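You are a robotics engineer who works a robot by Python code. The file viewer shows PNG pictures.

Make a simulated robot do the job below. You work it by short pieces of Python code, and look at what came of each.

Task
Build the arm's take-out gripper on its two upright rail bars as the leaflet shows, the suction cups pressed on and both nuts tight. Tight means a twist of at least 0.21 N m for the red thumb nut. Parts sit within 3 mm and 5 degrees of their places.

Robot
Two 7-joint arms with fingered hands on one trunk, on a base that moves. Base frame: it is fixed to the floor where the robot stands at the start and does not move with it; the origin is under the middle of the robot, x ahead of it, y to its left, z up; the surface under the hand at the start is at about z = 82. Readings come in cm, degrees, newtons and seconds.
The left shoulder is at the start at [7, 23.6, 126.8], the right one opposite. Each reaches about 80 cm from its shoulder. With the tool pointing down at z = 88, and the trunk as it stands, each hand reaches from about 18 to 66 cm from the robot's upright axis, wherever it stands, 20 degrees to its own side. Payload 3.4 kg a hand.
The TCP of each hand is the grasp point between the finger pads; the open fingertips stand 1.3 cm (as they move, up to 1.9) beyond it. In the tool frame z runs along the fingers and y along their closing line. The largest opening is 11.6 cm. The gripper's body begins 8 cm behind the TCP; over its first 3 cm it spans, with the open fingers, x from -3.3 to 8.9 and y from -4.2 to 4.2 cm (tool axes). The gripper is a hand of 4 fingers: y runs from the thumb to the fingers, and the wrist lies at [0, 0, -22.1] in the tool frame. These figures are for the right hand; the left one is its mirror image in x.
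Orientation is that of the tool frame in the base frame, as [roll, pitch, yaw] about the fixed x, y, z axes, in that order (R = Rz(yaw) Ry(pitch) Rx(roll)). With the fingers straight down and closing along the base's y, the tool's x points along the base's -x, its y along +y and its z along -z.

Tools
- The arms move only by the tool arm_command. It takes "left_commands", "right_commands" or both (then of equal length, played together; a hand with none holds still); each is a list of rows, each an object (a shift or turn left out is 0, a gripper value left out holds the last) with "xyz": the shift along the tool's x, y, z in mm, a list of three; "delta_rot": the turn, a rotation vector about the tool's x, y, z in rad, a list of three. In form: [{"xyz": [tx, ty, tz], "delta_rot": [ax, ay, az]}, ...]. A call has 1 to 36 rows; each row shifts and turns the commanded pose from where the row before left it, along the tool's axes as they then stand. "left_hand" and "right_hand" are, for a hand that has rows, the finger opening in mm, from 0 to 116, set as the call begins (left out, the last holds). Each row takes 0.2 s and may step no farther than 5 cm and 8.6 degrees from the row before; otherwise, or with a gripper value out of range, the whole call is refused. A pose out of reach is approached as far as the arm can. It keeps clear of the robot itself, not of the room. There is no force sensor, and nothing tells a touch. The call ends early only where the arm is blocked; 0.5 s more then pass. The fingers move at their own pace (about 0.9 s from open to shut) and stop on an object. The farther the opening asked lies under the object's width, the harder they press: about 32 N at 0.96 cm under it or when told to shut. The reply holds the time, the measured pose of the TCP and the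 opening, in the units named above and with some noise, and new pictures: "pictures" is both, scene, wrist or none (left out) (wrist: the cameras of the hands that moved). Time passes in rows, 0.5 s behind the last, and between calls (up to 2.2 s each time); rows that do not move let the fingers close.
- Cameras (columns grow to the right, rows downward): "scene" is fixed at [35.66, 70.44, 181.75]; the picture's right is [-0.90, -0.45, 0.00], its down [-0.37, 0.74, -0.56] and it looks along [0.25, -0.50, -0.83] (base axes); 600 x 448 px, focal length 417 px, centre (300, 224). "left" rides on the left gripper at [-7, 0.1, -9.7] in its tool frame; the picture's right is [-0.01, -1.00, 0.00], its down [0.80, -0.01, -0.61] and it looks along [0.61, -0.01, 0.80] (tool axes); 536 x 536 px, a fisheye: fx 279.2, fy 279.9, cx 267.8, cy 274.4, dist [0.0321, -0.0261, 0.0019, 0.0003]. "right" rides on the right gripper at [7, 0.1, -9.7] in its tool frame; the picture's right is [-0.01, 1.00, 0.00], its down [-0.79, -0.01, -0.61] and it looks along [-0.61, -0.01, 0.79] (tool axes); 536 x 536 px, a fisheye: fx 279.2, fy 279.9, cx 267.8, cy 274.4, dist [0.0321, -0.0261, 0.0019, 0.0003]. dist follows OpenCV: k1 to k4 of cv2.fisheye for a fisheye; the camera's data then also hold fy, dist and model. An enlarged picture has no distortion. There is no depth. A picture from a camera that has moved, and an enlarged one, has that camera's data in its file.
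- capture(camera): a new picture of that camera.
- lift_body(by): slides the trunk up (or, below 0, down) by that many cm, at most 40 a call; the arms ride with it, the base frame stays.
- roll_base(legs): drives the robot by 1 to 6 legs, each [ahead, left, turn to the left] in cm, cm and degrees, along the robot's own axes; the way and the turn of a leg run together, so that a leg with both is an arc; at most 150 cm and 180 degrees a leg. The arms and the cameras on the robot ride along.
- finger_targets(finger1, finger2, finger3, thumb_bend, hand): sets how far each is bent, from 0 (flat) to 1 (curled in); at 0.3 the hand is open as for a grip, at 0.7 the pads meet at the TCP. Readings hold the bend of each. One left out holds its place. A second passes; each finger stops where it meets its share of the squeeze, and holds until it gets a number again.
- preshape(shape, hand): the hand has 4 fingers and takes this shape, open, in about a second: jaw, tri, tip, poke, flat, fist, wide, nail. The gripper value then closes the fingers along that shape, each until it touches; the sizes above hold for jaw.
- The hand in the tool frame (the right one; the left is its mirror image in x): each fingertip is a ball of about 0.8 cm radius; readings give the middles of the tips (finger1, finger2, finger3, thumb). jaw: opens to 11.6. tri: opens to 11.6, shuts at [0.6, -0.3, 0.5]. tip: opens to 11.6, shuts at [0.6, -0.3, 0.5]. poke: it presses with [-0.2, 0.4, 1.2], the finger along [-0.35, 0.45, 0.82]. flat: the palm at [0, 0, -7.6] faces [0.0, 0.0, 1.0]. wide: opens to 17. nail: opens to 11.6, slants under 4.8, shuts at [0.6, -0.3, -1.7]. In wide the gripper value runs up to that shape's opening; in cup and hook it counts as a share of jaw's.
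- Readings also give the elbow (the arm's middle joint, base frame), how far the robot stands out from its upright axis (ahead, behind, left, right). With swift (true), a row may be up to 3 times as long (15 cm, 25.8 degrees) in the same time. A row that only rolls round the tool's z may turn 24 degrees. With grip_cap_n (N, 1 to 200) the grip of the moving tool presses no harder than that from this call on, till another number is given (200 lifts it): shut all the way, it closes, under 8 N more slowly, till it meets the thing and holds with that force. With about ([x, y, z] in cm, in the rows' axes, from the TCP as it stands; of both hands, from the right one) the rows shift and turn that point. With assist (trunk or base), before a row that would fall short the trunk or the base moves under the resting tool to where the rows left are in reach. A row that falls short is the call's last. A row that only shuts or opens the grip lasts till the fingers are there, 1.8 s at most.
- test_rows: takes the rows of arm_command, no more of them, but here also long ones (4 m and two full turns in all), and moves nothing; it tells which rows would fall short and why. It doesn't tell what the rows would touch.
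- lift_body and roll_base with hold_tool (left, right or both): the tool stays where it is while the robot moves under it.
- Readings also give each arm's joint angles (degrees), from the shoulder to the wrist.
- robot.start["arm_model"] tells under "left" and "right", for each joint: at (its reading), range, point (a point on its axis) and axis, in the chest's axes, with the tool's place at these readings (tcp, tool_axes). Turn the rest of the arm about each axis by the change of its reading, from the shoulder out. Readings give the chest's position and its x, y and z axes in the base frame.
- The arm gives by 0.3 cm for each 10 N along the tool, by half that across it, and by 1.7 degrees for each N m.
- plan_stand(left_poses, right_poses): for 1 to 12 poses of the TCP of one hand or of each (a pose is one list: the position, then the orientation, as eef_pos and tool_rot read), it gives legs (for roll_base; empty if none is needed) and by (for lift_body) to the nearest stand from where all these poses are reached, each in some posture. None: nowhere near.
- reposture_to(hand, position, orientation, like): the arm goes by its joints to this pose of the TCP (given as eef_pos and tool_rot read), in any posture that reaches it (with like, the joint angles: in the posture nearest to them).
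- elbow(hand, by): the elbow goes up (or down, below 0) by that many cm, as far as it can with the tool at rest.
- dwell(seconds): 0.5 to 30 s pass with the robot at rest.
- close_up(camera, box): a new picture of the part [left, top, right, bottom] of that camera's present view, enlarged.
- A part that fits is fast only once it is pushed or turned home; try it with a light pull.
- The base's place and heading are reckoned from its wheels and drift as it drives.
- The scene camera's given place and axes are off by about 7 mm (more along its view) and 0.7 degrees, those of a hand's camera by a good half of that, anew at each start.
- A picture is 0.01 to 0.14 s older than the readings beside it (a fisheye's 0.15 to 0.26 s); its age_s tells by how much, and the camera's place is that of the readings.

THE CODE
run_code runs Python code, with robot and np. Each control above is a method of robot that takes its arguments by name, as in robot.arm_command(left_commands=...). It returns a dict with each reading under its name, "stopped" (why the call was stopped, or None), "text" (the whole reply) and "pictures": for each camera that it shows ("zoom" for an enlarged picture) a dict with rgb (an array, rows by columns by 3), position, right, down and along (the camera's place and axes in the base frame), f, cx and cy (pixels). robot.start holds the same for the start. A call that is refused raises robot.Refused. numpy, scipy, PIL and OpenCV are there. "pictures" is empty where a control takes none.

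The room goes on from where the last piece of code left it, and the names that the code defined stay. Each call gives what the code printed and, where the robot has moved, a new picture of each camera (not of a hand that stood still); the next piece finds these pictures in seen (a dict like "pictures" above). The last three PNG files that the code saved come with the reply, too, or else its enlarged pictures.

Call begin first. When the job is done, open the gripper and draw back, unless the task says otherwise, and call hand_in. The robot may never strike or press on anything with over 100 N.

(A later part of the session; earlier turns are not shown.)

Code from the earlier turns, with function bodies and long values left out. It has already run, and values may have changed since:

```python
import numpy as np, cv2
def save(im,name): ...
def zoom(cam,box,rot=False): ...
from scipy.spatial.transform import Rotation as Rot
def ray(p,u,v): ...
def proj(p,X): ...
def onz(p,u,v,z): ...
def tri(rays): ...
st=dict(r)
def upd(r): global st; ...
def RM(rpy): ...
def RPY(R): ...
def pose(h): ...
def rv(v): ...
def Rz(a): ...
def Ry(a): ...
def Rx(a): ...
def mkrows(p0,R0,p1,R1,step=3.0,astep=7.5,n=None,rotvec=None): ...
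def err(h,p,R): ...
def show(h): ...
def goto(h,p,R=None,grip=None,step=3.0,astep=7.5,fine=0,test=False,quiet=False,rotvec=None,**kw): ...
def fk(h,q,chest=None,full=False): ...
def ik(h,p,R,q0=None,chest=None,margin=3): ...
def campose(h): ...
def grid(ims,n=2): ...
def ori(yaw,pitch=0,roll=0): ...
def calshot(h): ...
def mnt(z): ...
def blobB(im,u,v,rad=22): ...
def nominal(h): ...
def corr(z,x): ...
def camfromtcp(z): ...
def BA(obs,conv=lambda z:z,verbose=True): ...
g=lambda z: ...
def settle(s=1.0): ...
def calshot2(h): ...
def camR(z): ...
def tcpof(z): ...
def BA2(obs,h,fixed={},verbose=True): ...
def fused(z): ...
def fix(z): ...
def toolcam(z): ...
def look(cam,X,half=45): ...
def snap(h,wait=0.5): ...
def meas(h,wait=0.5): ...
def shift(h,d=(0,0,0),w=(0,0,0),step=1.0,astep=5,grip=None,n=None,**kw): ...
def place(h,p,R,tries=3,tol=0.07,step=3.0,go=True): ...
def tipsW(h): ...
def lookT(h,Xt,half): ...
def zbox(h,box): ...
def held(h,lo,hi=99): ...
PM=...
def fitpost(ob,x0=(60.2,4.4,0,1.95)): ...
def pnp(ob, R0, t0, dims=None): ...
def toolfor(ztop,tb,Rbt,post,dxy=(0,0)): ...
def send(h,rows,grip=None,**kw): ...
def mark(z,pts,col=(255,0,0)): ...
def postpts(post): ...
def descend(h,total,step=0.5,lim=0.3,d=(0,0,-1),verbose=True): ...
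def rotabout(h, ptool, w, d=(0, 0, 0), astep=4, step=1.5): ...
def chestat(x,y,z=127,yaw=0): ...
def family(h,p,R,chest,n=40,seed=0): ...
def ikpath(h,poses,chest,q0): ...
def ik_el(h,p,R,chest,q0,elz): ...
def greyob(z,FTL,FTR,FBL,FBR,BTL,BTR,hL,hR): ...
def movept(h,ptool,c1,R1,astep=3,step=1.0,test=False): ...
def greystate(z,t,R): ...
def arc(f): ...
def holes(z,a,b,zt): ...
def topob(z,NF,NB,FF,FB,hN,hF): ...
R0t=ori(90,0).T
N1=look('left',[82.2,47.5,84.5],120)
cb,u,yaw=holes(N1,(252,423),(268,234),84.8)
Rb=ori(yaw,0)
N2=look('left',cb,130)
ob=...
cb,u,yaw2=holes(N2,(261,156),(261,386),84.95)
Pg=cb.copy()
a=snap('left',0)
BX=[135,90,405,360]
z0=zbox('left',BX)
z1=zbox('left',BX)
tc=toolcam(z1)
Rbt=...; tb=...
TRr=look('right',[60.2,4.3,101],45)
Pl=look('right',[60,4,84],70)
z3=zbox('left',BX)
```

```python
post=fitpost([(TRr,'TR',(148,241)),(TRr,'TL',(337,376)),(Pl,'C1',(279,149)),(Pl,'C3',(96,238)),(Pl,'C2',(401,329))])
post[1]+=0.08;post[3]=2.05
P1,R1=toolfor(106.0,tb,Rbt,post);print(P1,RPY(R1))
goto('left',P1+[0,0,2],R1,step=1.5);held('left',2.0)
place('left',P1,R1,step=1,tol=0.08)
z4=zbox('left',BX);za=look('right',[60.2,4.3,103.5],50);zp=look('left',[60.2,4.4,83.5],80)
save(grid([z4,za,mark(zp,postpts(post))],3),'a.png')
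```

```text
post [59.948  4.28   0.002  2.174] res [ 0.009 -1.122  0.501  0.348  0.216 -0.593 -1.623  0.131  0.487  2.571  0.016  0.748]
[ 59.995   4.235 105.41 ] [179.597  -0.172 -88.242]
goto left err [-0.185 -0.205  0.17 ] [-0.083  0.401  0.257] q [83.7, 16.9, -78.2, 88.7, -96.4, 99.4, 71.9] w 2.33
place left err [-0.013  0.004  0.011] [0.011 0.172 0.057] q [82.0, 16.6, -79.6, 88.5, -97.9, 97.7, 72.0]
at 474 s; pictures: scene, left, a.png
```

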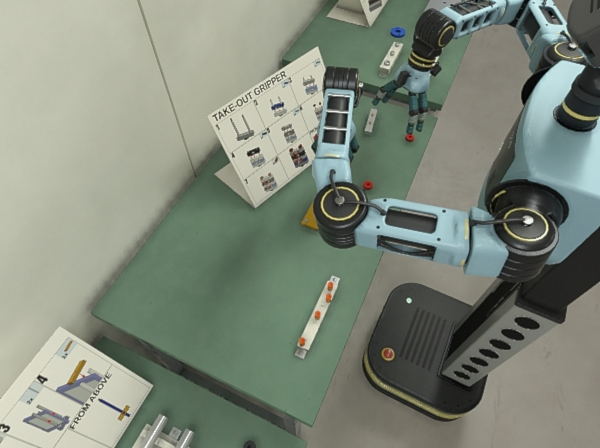

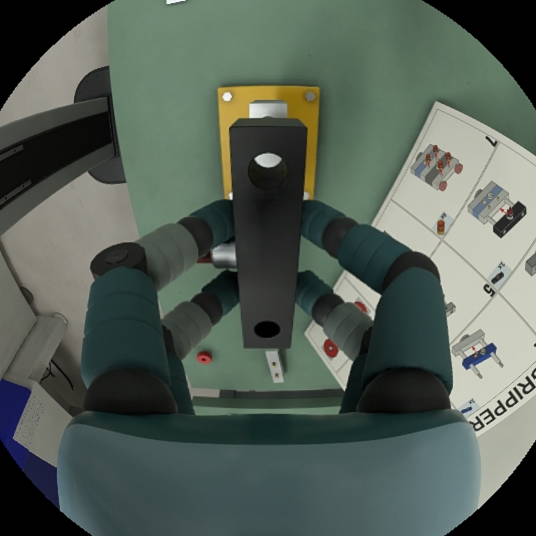

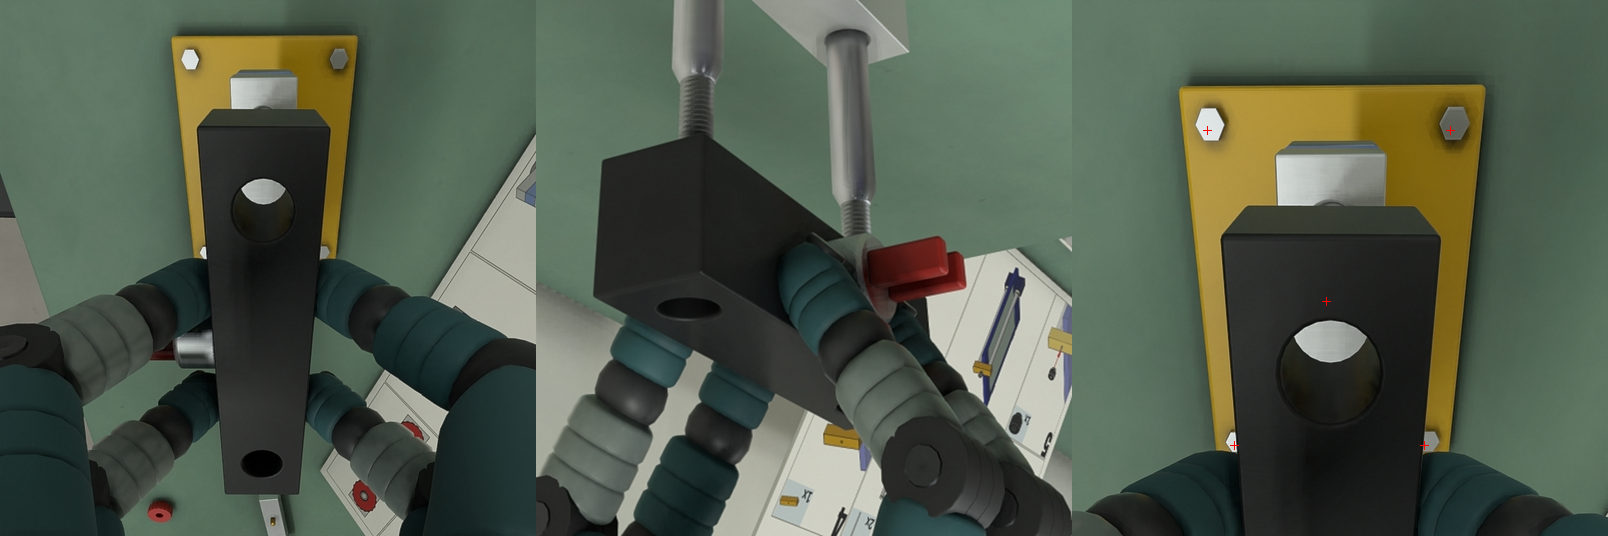

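```python
PM.update({'GLF':(-1.25,5.5,95.3),'GLB':(1.25,5.5,95.3)})
post2=fitpost([(zp,'C2',(138,124)),(zp,'C4',(382,123)),(zp,'GLF',(205,154)),(zp,'GLB',(314,153))])
tw,Rw=pnp(topob(z4,(196,126),(330,127),(225,494),(299,494),(263,209),(261,463))+[(z4,(-1.25,5.5,-3),(213,109)),(z4,(1.25,5.5,-3),(315,109))],Rz(2.05),[60,4.3,106])
d=post2[:2]-tw[:2];print(d)
shift('left',[d[0]*0.7,d[1]*0.7,0])
ok=descend('left',2.0,0.5,0.35)
settle(0.5);z4=zbox('left',BX)
if ok: ok=descend('left',3.0,0.5,0.4)
settle(0.5);z5=zbox('left',BX);za=look('right',[60.2,4.3,100],60)
save(grid([z4,z5,za],3),'a.png')
```

```text
post [60.031  4.616 -0.005  2.116] res [-0.575 -1.572 -0.237 -1.194  0.947  0.524 -0.423  1.266 -0.052  0.554]
pnp t [ 59.98    4.357 105.989] rot [-0.007 -0.306 -0.255] dims [] sd [0.011 0.01  0.03  0.24  0.384 0.124] res [ 1.   0.4 -0.8  0.1  0.3 -0.6 -0.9  0.  -0.2 -0.4  0.8  1.4 -0.3 -0.6  0.1 -0.1]
[0.051 0.259]
cmd 0.50 lag 0.04 [ 59.92   4.3  104.85] [0.1   0.003 0.   ] 2.33
cmd 1.00 lag -0.14 [ 59.91   4.35 104.17] [0.1   0.003 0.   ] 2.33
cmd 1.50 lag 0.02 [ 59.9    4.28 103.83] [0.1   0.003 0.   ] 2.33
cmd 2.00 lag 0.08 [ 59.89   4.31 103.39] [0. 0. 0.] 2.33
cmd 0.50 lag -0.09 [ 59.87   4.29 102.75] [0. 0. 0.] 2.33
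cmd 1.00 lag 0.09 [ 60.01   4.4  102.43] [ 0.003 -0.1   -0.   ] 2.33
cmd 1.50 lag -0.01 [ 59.97   4.53 101.83] [ 0.003 -0.1    0.1  ] 2.33
cmd 2.00 lag 0.03 [ 59.94   4.43 101.37] [-0.1   -0.003 -0.   ] 2.33
cmd 2.50 lag -0.01 [ 59.98   4.47 100.83] [-0.097 -0.103  0.1  ] 2.33
cmd 3.00 lag 0.09 [ 60.01   4.4  100.43] [0. 0. 0.] 2.33
at 483 s; pictures: scene, left, a.png
```

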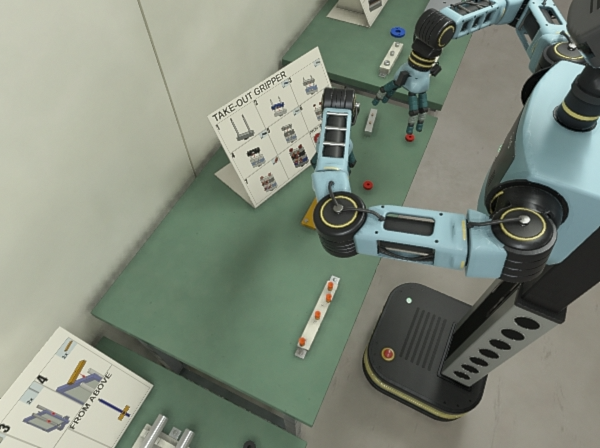

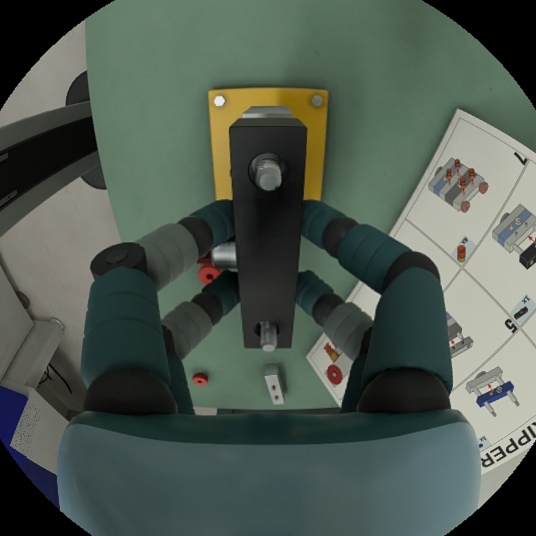

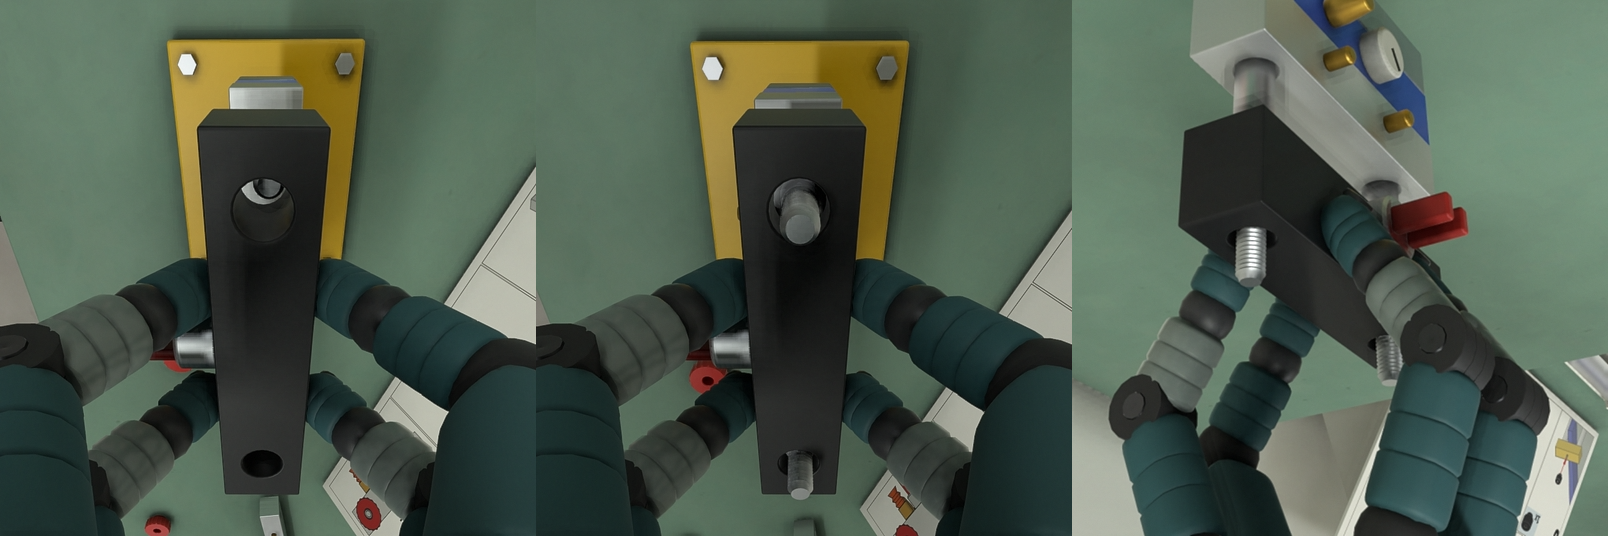

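```python
ok=descend('left',st['left_eef_pos'][2]-97.72,0.55,0.4)
settle(0.5);za=look('right',[60.2,2,97],50);show('left')
save(grid([za],1),'a.png')
```

```text
cmd 0.55 lag -0.00 [60.09  4.46 99.88] [0.1   0.003 0.   ] 2.33
cmd 1.10 lag -0.02 [60.06  4.34 99.31] [0.1   0.003 0.   ] 2.33
cmd 1.65 lag -0.10 [60.02  4.42 98.68] [0.1   0.003 0.   ] 2.33
cmd 2.20 lag -0.00 [60.03  4.41 98.23] [ 0.003 -0.1    0.1  ] 2.33
cmd 2.71 lag 0.20 [60.05  4.46 97.92] [ 0.003 -0.1    0.1  ] 2.33
left [60.05, 4.46, 97.92] [179.9, -0.1, -88.2] w 2.33 q [75.5, 17.0, -84.7, 87.0, -103.9, 90.1, 70.9] elb [46.58, 31.82, 120.86] chest [13.49, 2.87, 127.13]
at 488 s; pictures: scene, left, a.png
```

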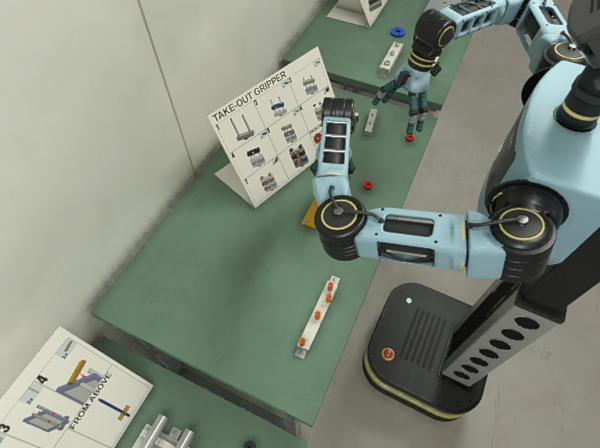

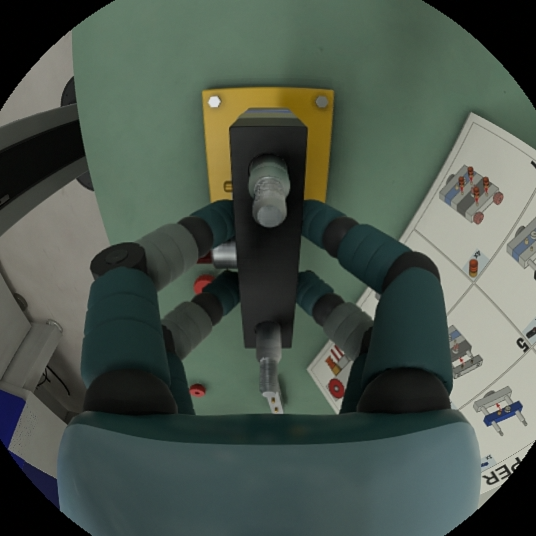

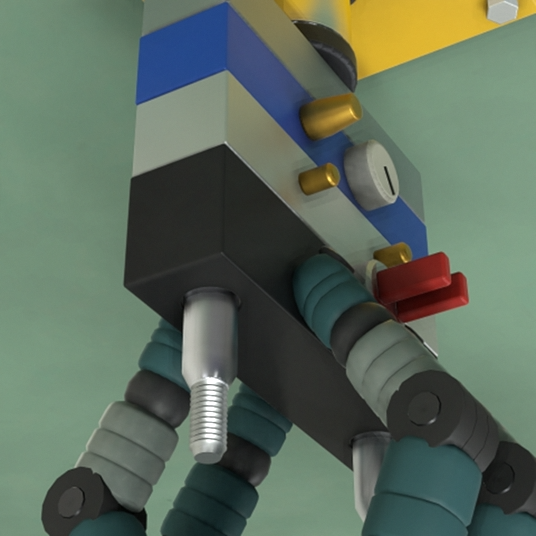

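```python
send('left',[{'xyz':[0,0,0]}]*3,grip=60);settle(0.5)
shift('left',[0,0,3],step=0.5)
shift('left',[0,0,8],step=1.5)
goto('left',[52,24,108],ori(112,-10),grip=116)
goto('right',[54,-28,104],ori(0))
goto('right',[58,-34,98],ori(-85))
goto('right',[61,-35,94],ori(-170,-10),test=True)
goto('right',[61,-35,94],ori(-170,-10));settle()
G1=look('right',[62.3,-34.8,84.6],110);save(G1['rgb'],'a.png')
```

```text
goto left err [ 0.26 -0.28  0.2 ] [0.093 0.037 0.1  ] q [72.6, 70.4, -66.3, 129.0, -88.2, 89.2, 79.3] w 11.47
goto right err [ 0.11  0.01 -0.12] [-0.1 -0.3  0.1] q [80.4, 76.4, -81.3, 119.1, 88.0, -90.5, -47.0] w 11.59
goto right err [0.03 0.16 0.14] [0.191 0.117 0.2  ] q [75.7, 74.3, -86.4, 103.2, 83.6, -81.0, 24.7] w 11.59
every row is in reach
right fingertips at the last pose, as now bent (base frame): [[64.2, -40.9, 93.8], [60.5, -41.5, 93.2], [58.1, -28.6, 93.2], [61.8, -27.9, 93.8]]
goto right err [ 0.03 -0.34 -0.14] [-0.291 -0.052 -0.152] q [72.8, 75.3, -89.7, 101.4, 79.3, -65.2, 108.4] w 11.59
at 506 s; pictures: scene, right, left, a.png
```

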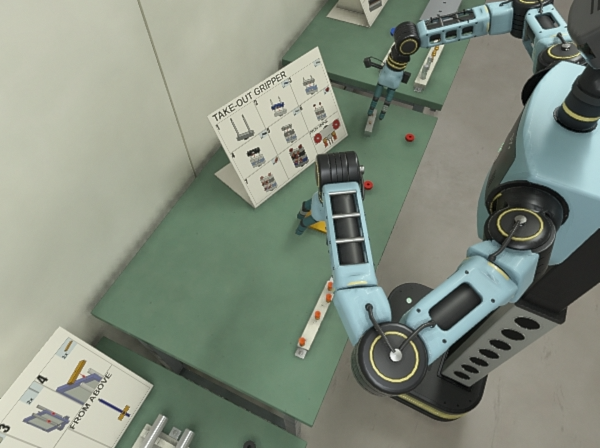

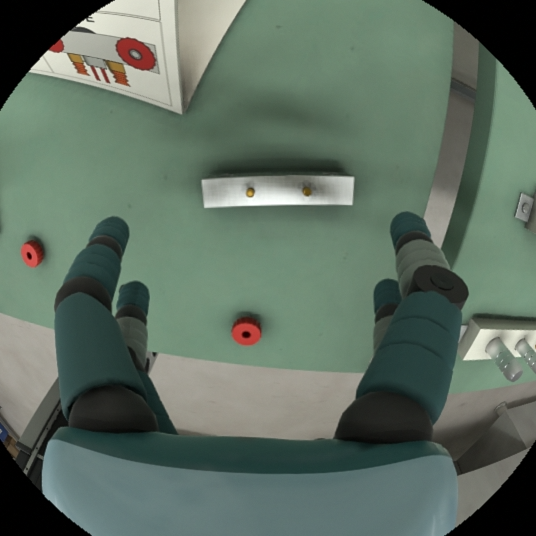

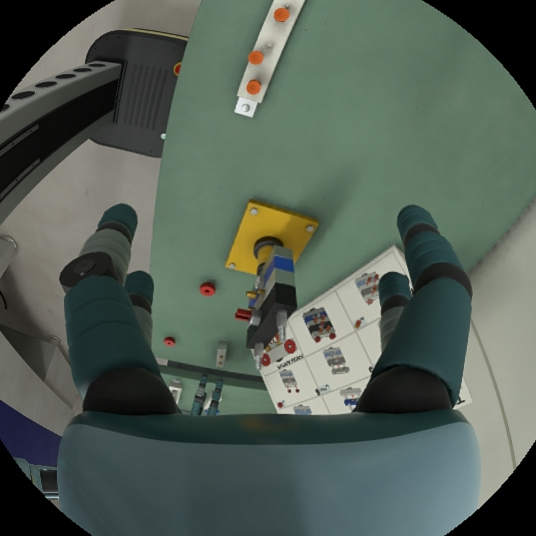

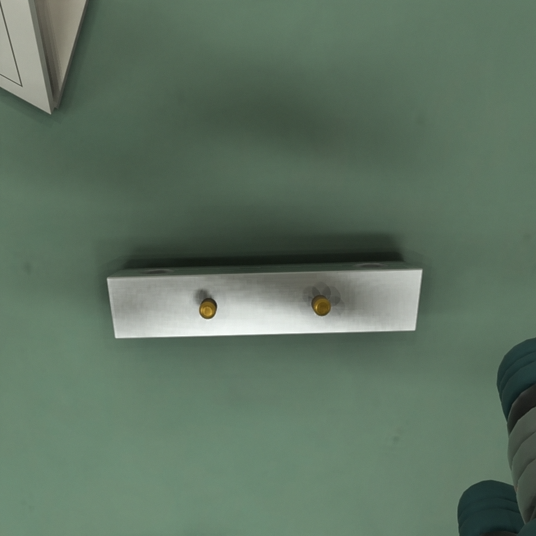

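```python
cs=[onz(G1,*uv,84.68) for uv in [(107,278),(423,268),(115,338),(415,330)]];print(cs)
cg=np.mean(cs,0);d=cs[0]+cs[2]-cs[1]-cs[3];yawg=np.degrees(np.arctan2(d[1],d[0]))-90;print(cg,yawg,np.linalg.norm(d)/2)
LC=onz(G1,53,113,82.15);print('leaf corner',LC)
sn=snap('right',0)
lt=np.array([80.5,-31.7,109.7])
# right edge of the leaflet: intersect the ray of a point on the edge with the leaflet plane
LL=np.array([80.0,12.65,82.2]);n=np.cross(LL-LC,lt+[0.3,0.6,-0.5]-LC);n/=np.linalg.norm(n)
for uv in [(177,0),(178,40)]:
    o,dd=ray(sn,*uv);print(o+dd*((LC-o)@n)/(dd@n))
for pt in [3,12,20]:
    R=ori(yawg-180,-pt);P=np.array([cg[0],cg[1],83.4])-R@np.array([-1.9,0,0.45])
    print(pt,'camera corners',[P+R@np.array(c) for c in [(8.9,-1.8,-8),(8.9,-1.8,-11),(5.5,-1.8,-8)]],'idle',P+R@np.array([2.8,-8,0.5]),P+R@np.array([3,-8,-3]), 'dist',[round(float((P+R@np.array(c)-LC)@n),1) for c in [(8.9,-1.8,-8),(2.8,-8,0.5),(3,-8,-3)]])
```

```text
[array([ 62.905, -29.776,  84.68 ]), array([ 65.093, -40.673,  84.68 ]), array([ 60.824, -30.184,  84.68 ]), array([ 62.981, -41.061,  84.68 ])]
[ 62.951 -35.424  84.68 ] 11.285112790011326 11.1015809168905
leaf corner [ 67.711 -27.032  82.15 ]
[ 72.679 -29.085  92.714]
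[ 71.42  -28.564  90.036]
3 camera corners [array([ 72.741, -31.635,  92.404]), array([ 72.588, -31.665,  95.4  ]), array([ 69.412, -32.299,  92.226])] idle [ 65.991 -26.659  83.596] [ 66.007 -26.656  87.102] dist [0.9, -2.2, -3.8]
12 camera corners [array([ 71.235, -31.935,  93.911]), array([ 70.624, -32.057,  96.845]), array([ 67.974, -32.586,  93.204])] idle [ 65.904 -26.677  84.328] [ 65.382 -26.781  87.793] dist [-1.0, -2.6, -4.6]
20 camera corners [array([ 69.717, -32.238,  95.034]), array([ 68.711, -32.439,  97.853]), array([ 66.584, -32.863,  93.871])] idle [ 65.733 -26.711  84.961] [ 64.744 -26.908  88.318] dist [-2.7, -3.0, -5.3]
at 506 s; pictures: none, as the robot has not moved
```

```python
upd(robot.preshape(shape='wide',hand='right'));send('right',[{'xyz':[0,0,0]}],grip=128)
Rg=ori(yawg-180,-12);cg[2]=83.4;PT=np.array([-1.9,0,0.45]);Pg=cg-Rg@PT
place('right',Pg+[-0.5,0,3],Rg,tol=0.12)
G2=look('right',cg,130);save(G2['rgb'],'a.png')
```

```text
place right err [-0.004 -0.131  0.036] [-0.198 -0.017 -0.273] q [65.8, 65.8, -90.8, 87.3, 77.7, -54.9, 103.5]
at 513 s; pictures: scene, right, a.png
```

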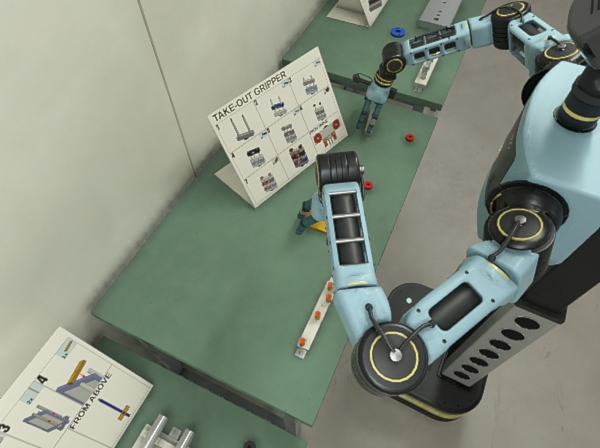

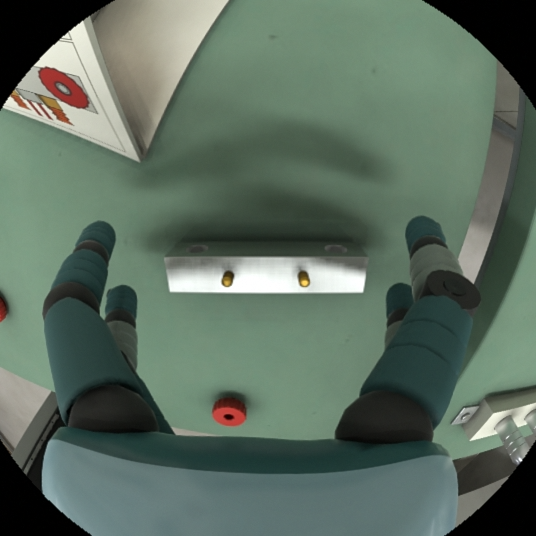

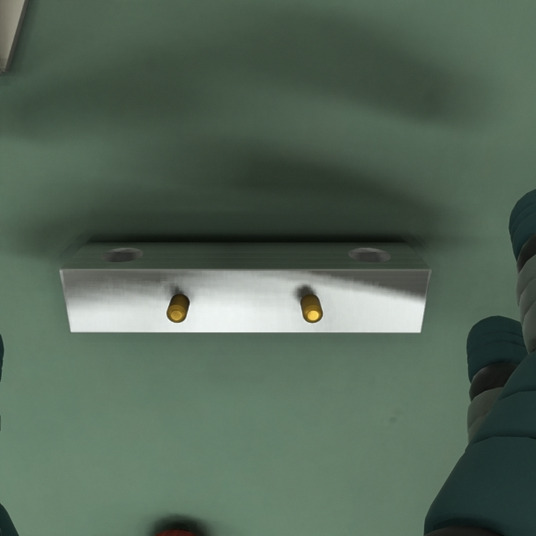

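```python
tg,Rgw=pnp(greyob(G2,(59,269),(431,269),(70,332),(421,333),(89,242),(403,242),(124,255),(369,255)),Rz(yawg)@Ry(90),cg)
cg=np.array([tg[0],tg[1],83.4]);Pg=cg-Rg@PT+Rz(yawg)@np.array([0.1,0,0])
place('right',Pg,Rg,step=1,tol=0.1)
send('right',[{'xyz':[0,0,0]}]*2,grip=118)
r=upd(robot.finger_targets(finger2=0.7,finger3=0.7,hand='right'));settle();print(st['right_fingertips'],st['right_bend'])
BGr=[120,160,410,450]
z0=zbox('right',BGr)
shift('right',[0,0,0.6],step=0.3);settle(3)
z1=zbox('right',BGr);print(st['right_fingertips'],st['right_bend'],st['right_eef_pos'])
save(grid([z0,z1],2),'a.png')
```

```text
pnp t [ 62.911 -35.492  83.33 ] rot [ 0.047  0.794 -0.337] dims [] sd [0.017 0.019 0.032 0.694 0.697 0.308] res [ 1.9 -0.3 -0.9  0.   1.4 -1.  -1.1 -1.5 -2.4  1.2  2.6  1.4 -2.8  0.1  1.2  0.3]
place right err [ 0.081 -0.026 -0.014] [0.174 0.059 0.245] q [62.8, 62.2, -91.1, 81.8, 77.0, -51.6, 102.9]
[[1.96, 6.61, 0.45], [-1.93, 6.83, 0.26], [-1.85, -5.88, 0.71], [1.92, -6.76, 0.35]] [0.3, 0.28, 0.35, 0.31]
[[1.96, 6.61, 0.45], [-1.93, 6.83, 0.26], [-1.91, -5.74, 0.62], [1.92, -6.76, 0.35]] [0.3, 0.28, 0.35, 0.31] [64.76, -35.22, 84.72]
at 526 s; pictures: scene, right, a.png
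```

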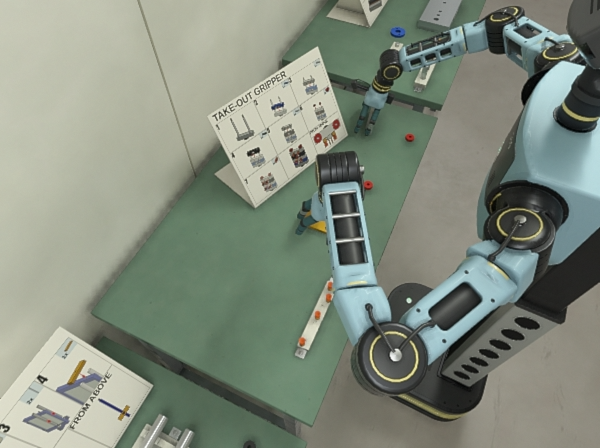

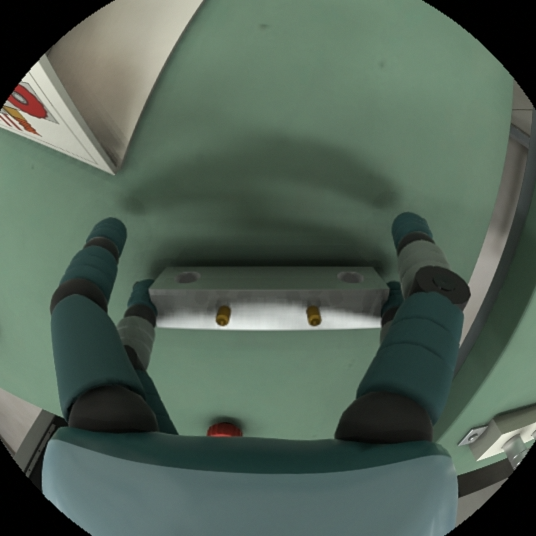

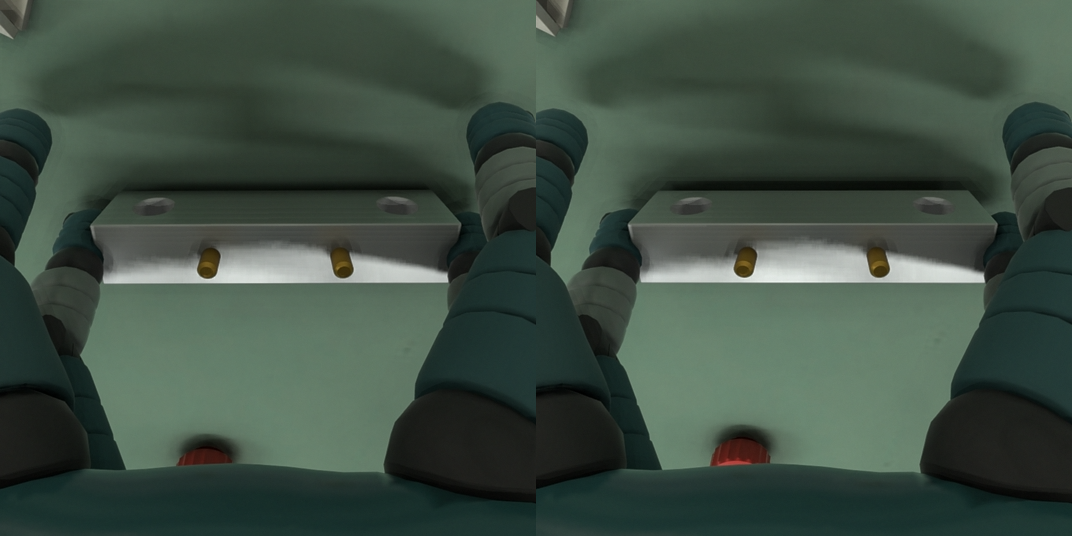

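```python
shift('right',[-1,0,0.8],step=0.4)
movept('right',PT,[59.5,-30,85.0],ori(-175,-25))
movept('right',PT,[59,-25,84.7],ori(-180,-64),test=True)
movept('right',PT,[59,-25,84.7],ori(-180,-64));settle(0.5);show('right');print(st['right_fingertips'])
z5=zbox('right',BGr);save(z5['rgb'],'a.png')
```

```text
every row is in reach
right fingertips at the last pose, as now bent (base frame): [[60.5, -31.6, 88.0], [58.8, -31.8, 84.7], [59.0, -19.2, 84.6], [60.5, -18.3, 88.1]]
right [59.2, -25.07, 86.49] [-179.7, -63.8, -0.2] w 11.84 q [-23.1, 45.8, -22.0, 113.5, -39.8, -32.1, 172.0] elb [14.87, -39.68, 107.88] chest [13.31, 2.79, 127.15]
[[1.96, 6.61, 0.45], [-1.93, 6.83, 0.26], [-1.91, -5.74, 0.62], [1.92, -6.76, 0.35]]
at 533 s; pictures: scene, right, a.png
```

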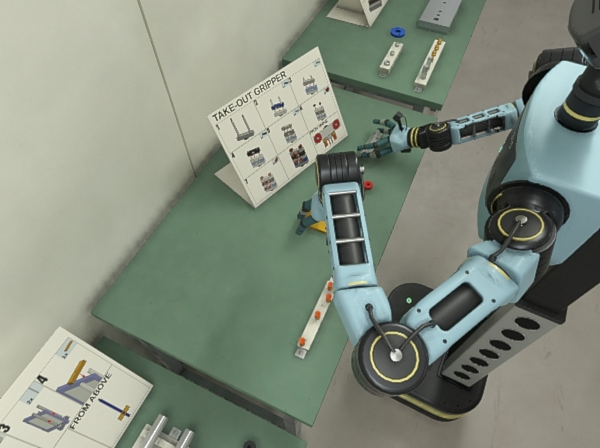

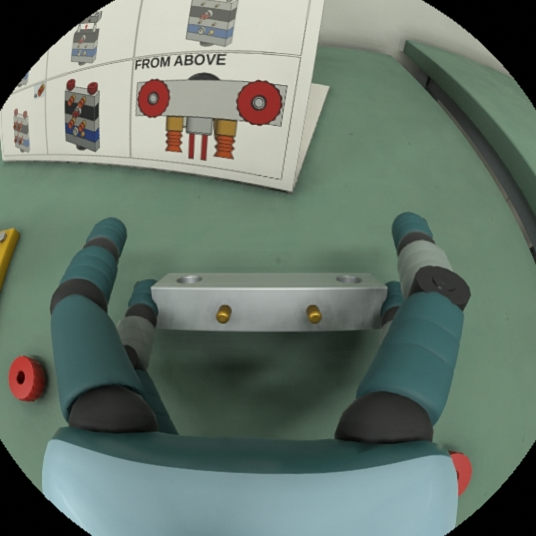

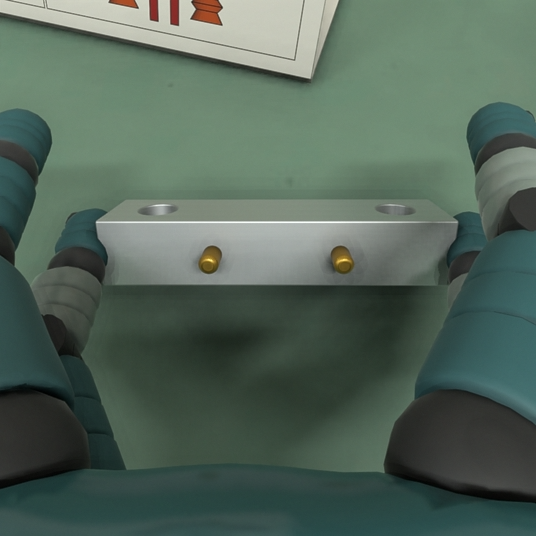

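```python
Rnr=ori(-180,0).T@Ry(90)
t_,R_=pnp(greyob(toolcam(z5),(96,221),(458,222),(105,285),(446,285),(125,199),(424,200),(158,210),(396,210)),Rnr,PT)
c,phi,e=greystate(z5,t_,R_)
dz=(e[0][2]+e[1][2])/2-82.08;print(dz)
shift('right',[0,0,-dz-0.05],step=0.25)
fw=np.array([1.,0,0])
p0,R0=pose('right');rows=[]
fs=np.linspace(phi,62,6)
for a,b in zip(fs[:-1],fs[1:]): rows+=mkrows(p0,R0,p0+arc(b)-arc(a),R0,n=1)
send('right',rows);settle(0.5);show('right');print(tipsW('right'))
z6=zbox('right',BGr);save(z6['rgb'],'a.png')
```

```text
pnp t [-2.21   0.482  0.646] rot [  1.887 -20.707   1.795] dims [] sd [0.022 0.022 0.024 0.653 0.706 0.414] res [ 1.2  0.7 -1.5  0.8 -0.6 -0.4  1.4 -1.2 -0.8 -0.1  1.   0.3 -0.4 -0.5 -0.2  0.4]
centre [ 58.76  -25.564  84.144] tilt 43.1 edge [array([ 58.797, -19.994,  82.771]), array([ 58.899, -30.981,  82.259])]
0.4352329797311256
right [58.48, -25.06, 85.52] [-179.9, -63.8, 0.0] w 11.84 q [-28.1, 36.4, -14.4, 112.6, -38.0, -26.0, 161.2] elb [12.19, -36.39, 105.85] chest [13.25, 2.78, 127.13]
[[ 59.759 -31.669  87.075]
 [ 57.872 -31.89   83.668]
 [ 58.184 -19.319  83.537]
 [ 59.631 -18.299  87.093]]
at 535 s; pictures: scene, right, a.png
```

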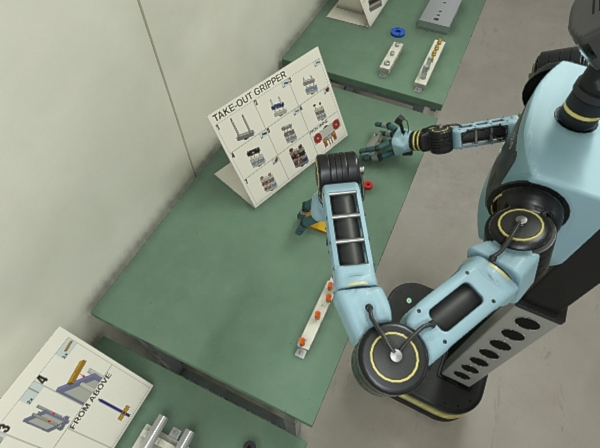

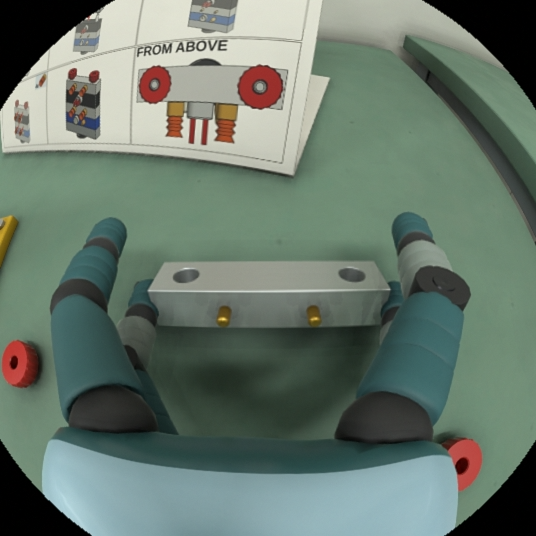

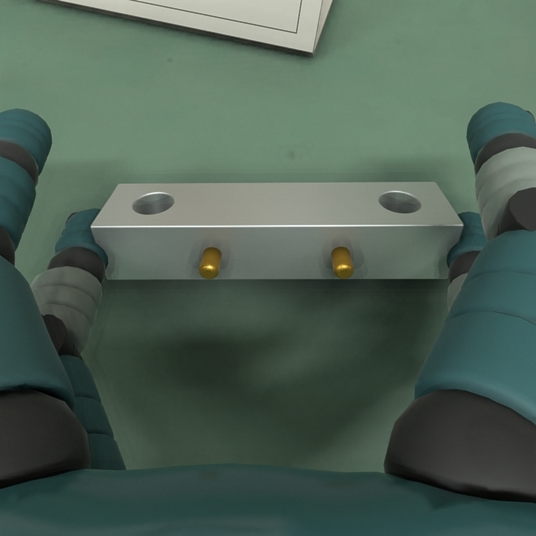

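```python
t_,R_=pnp(greyob(toolcam(z6),(90,227),(464,225),(106,280),(447,279),(118,184),(435,182),(153,203),(399,202)),Rnr,PT)
c,phi,e=greystate(z6,t_,R_)
p0,R0=pose('right');rows=[]
fs=np.linspace(phi,78,5)
for a,b in zip(fs[:-1],fs[1:]): rows+=mkrows(p0,R0,p0+arc(b)-arc(a),R0,n=1)
print(arc(78)-arc(phi))
send('right',rows);settle(0.5);print(tipsW('right'))
z7=zbox('right',BGr)
upd(robot.finger_targets(finger2=0.2,finger3=0.22,hand='right'));settle(0.5);print(st['right_fingertips'])
z8=zbox('right',BGr)
shift('right',[0,0,5],step=0.7)
goto('right',[57,-25,94],ori(-180,-30));settle()
G1=look('right',[57.5,-25.5,84.2],110)
save(grid([z7,z8,G1],3),'a.png')
```

```text
pnp t [-1.731  0.442  0.605] rot [-0.052 -4.586  0.204] dims [] sd [0.02  0.022 0.023 0.58  0.707 0.466] res [ 0.  -0.3 -0.9  0.   0.5 -0.7  0.3 -1.  -0.   0.4 -0.2  0.7 -1.4  0.6  1.8  0.4]
centre [ 58.162 -25.462  83.644] tilt 59.2 edge [array([ 58.706, -19.956,  82.123]), array([ 58.689, -30.956,  82.08 ])]
[-0.617  0.    -0.63 ]
[[ 59.118 -31.641  86.57 ]
 [ 57.231 -31.858  83.163]
 [ 57.545 -19.287  83.041]
 [ 58.992 -18.271  86.599]]
[[1.96, 6.61, 0.45], [-1.82, 7.51, 0.03], [-1.97, -7.41, 0.27], [1.92, -6.76, 0.35]]
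goto right err [0.08 0.09 0.02] [-0.087 -0.    -0.25 ] q [-7.4, 56.9, -13.4, 130.9, 31.7, -73.6, 132.3] w 11.84
at 543 s; pictures: scene, right, a.png
```

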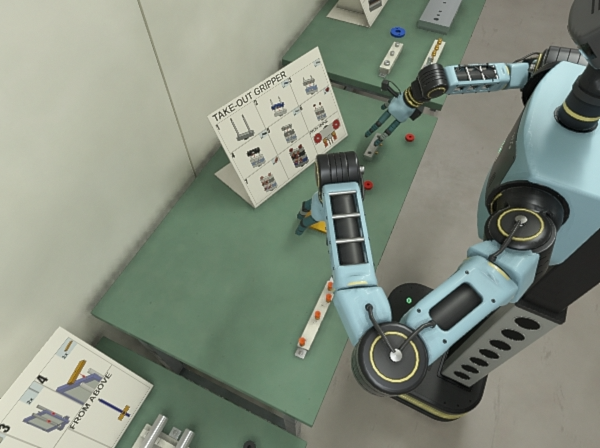

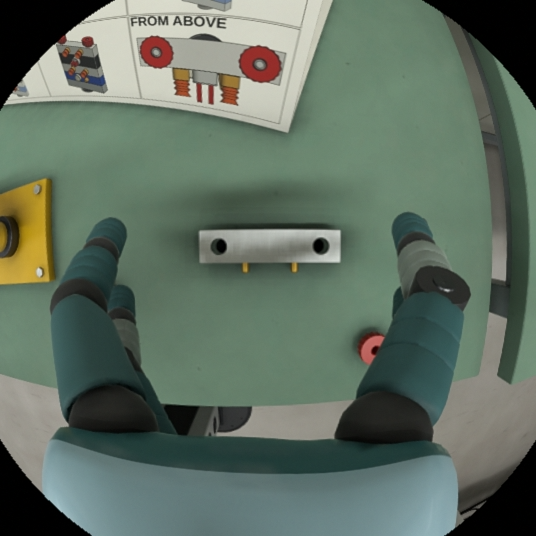

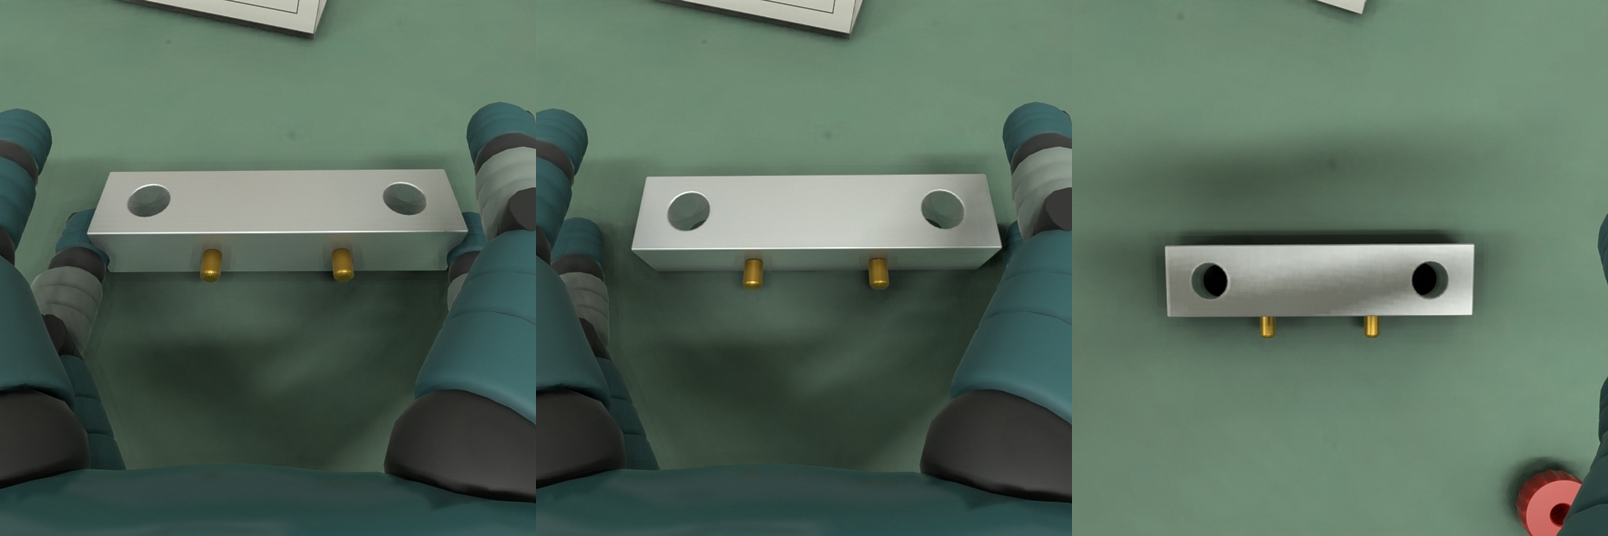

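```python
cb,u,yaw=holes(G1,(137,281),(358,279),84.2);print(cb,yaw)
upd(robot.elbow(hand='right',by=18));show('right')
upd(robot.preshape(shape='jaw',hand='right'))
send('right',[{'xyz':[0,0,0]}],grip=62)
Rb=ori(yaw-180,0);Pg=cb-u*1.55;Pg[2]=83.3+0.45
goto('right',Pg+[0,0,8],Rb,test=True)
goto('right',Pg+[0,0,8],Rb)
place('right',Pg+[0,0,4],Rb,tol=0.12)
B2=look('right',cb,130);save(B2['rgb'],'a.png')
```

```text
holes [ 57.899 -21.549  84.2  ] [ 57.917 -29.568  84.2  ] 8.018812891040481
[ 57.908 -25.558  84.2  ] 90.13359248450202
right [56.96, -25.12, 93.96] [-179.9, -30.1, 0.1] w 11.84 q [96.6, 76.4, -129.1, 130.2, 36.0, -52.2, 165.9] elb [28.81, -47.1, 127.16] chest [13.42, 2.86, 127.91]
every row is in reach
right fingertips at the last pose, as now bent (base frame): [[61.8, -25.2, 91.3], [61.8, -29.0, 91.3], [53.9, -29.0, 91.2], [53.9, -25.2, 91.2]]
goto right err [-0.008 -0.038 -0.1  ] [-0.     0.1    0.234] q [97.2, 60.4, -123.8, 103.5, 86.8, -62.2, 43.1] w 6.22
place right err [ 0.065  0.069 -0.091] [ 0.305  0.246 -0.235] q [93.1, 58.0, -124.6, 100.5, 84.9, -58.3, 43.4]
at 556 s; pictures: scene, right, a.png
```

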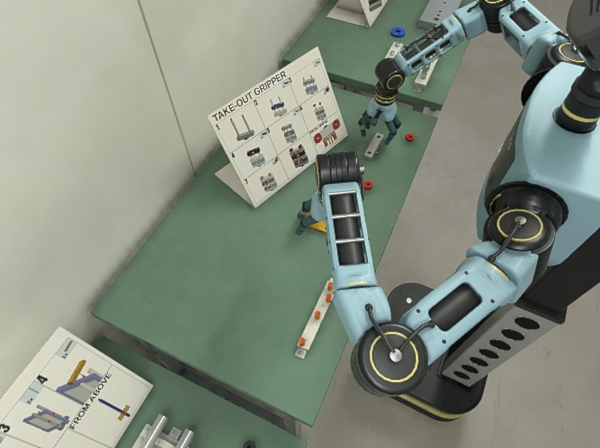

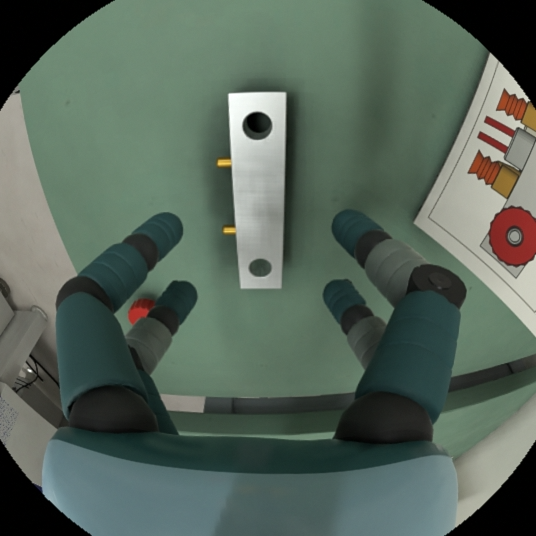

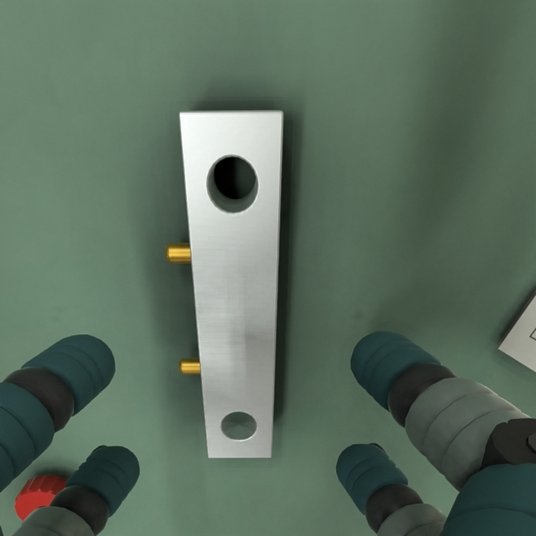

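```python
cb2,u2,yaw2=holes(B2,(232,184),(239,426),84.2);print(cb2,yaw2)
cb=(cb+cb2)/2;Pg=cb-u*1.55;Pg[2]=83.3+0.45
place('right',Pg,Rb,step=1,tol=0.1)
a=snap('right',0)
send('right',[{'xyz':[0,0,0]}]*2,grip=44)
send('right',[{'xyz':[0,0,0]}],grip=0,grip_cap_n=30);settle();print(st['right_fingertips'],st['right_grip_width'])
BX=[125,80,395,350]
shift('right',[0,0,0.8],step=0.4);settle(3)
z1=zbox('right',BX);print(st['right_fingertips'],st['right_grip_width'])
save(grid([a,z1],2),'a.png')
```

```text
holes [ 57.811 -21.595  84.2  ] [ 57.83  -29.596  84.2  ] 8.000489660234074
[ 57.821 -25.596  84.2  ] 90.13892059770238
place right err [ 0.072 -0.054 -0.061] [ 0.073  0.428 -0.301] q [86.0, 55.4, -122.8, 95.7, 82.6, -54.1, 43.2]
[[1.91, 1.79, 0.45], [-1.95, 1.69, 0.37], [-1.87, -1.76, 0.34], [1.92, -1.74, 0.29]] 2.31
[[1.87, 1.73, 0.51], [-1.95, 1.69, 0.37], [-1.87, -1.76, 0.34], [1.91, -1.7, 0.33]] 2.31
at 570 s; pictures: scene, right, a.png
```

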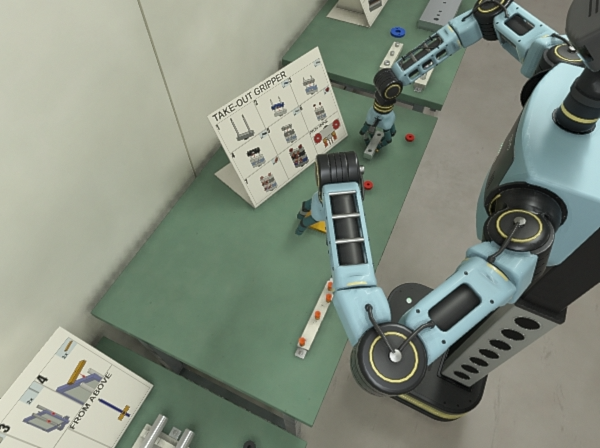

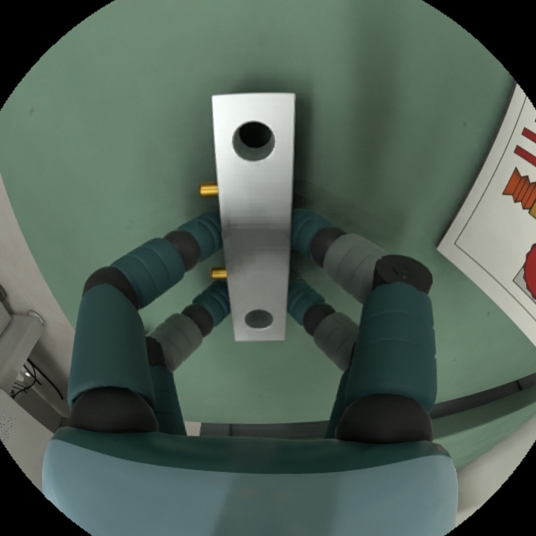

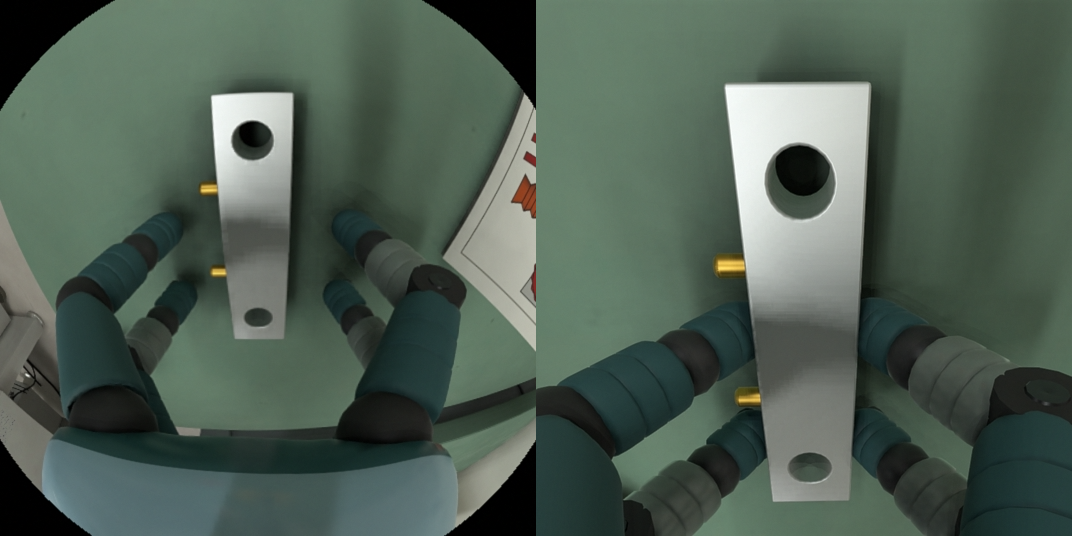

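```python
tc=toolcam(z1)
tb,Rbt=pnp(topob(tc,(189,85),(335,83),(237,501),(313,500),(264,181),(274,467)),ori(-90,0).T,[1.55,0,-0.5])
print(np.degrees(Rot.from_matrix(Rbt@ori(-90,0)).as_rotvec()))
Rbt=rv([0,0,np.degrees(Rot.from_matrix(Rbt@ori(-90,0)).as_rotvec())[2]])@ori(-90,0).T
post=np.array([59.97,4.38,0,2.05])
P1,R1=toolfor(105.1,tb,Rbt,post);print(P1,RPY(R1))
goto('left',[52,27,108],ori(110,-12))
shift('right',[0,0,4],step=1);held('right',2.0)
goto('right',[57,-16,107],R1,step=1.5,astep=4);held('right',2.0)
goto('right',P1+[0,0,2],R1,step=1.5);held('right',2.0)
place('right',P1,R1,step=1,tol=0.08)
z4=zbox('right',BX);za=look('left',[60.2,4.3,103],50);zp=look('right',[60.2,4.4,83.5],80)
save(grid([z4,za,mark(zp,postpts(post))],3),'a.png')
```

```text
pnp t [ 1.611  0.012 -0.535] rot [0.712 0.346 0.462] dims [] sd [0.009 0.011 0.038 1.331 0.405 0.118] res [-0.2 -0.6 -0.6  0.6  0.2 -0.6 -0.1 -0.5  0.8 -0.2  0.1  1.4]
[0.712 0.346 0.462]
[ 60.029   2.77  104.565] [180.      0.     92.512]
goto left err [-0.19 -0.07 -0.11] [ 0.034 -0.092 -0.279] q [72.5, 76.6, -65.0, 127.7, -84.3, 87.4, 70.6] w 11.47
goto right err [-0.24  0.19 -0.37] [-0.287 -0.313  0.111] q [109.3, 51.6, -107.6, 111.8, 100.6, -83.6, 55.5] w 2.29
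goto right err [-0.251 -0.05   0.295] [-0.291 -0.213  0.112] q [103.9, 13.8, -104.0, 85.9, 104.5, -80.4, 67.0] w 2.29
place right err [ 0.095  0.014 -0.042] [-0.191  0.311  0.237] q [102.6, 14.4, -104.9, 87.7, 102.5, -78.7, 68.4]
at 584 s; pictures: scene, right, left, a.png
```

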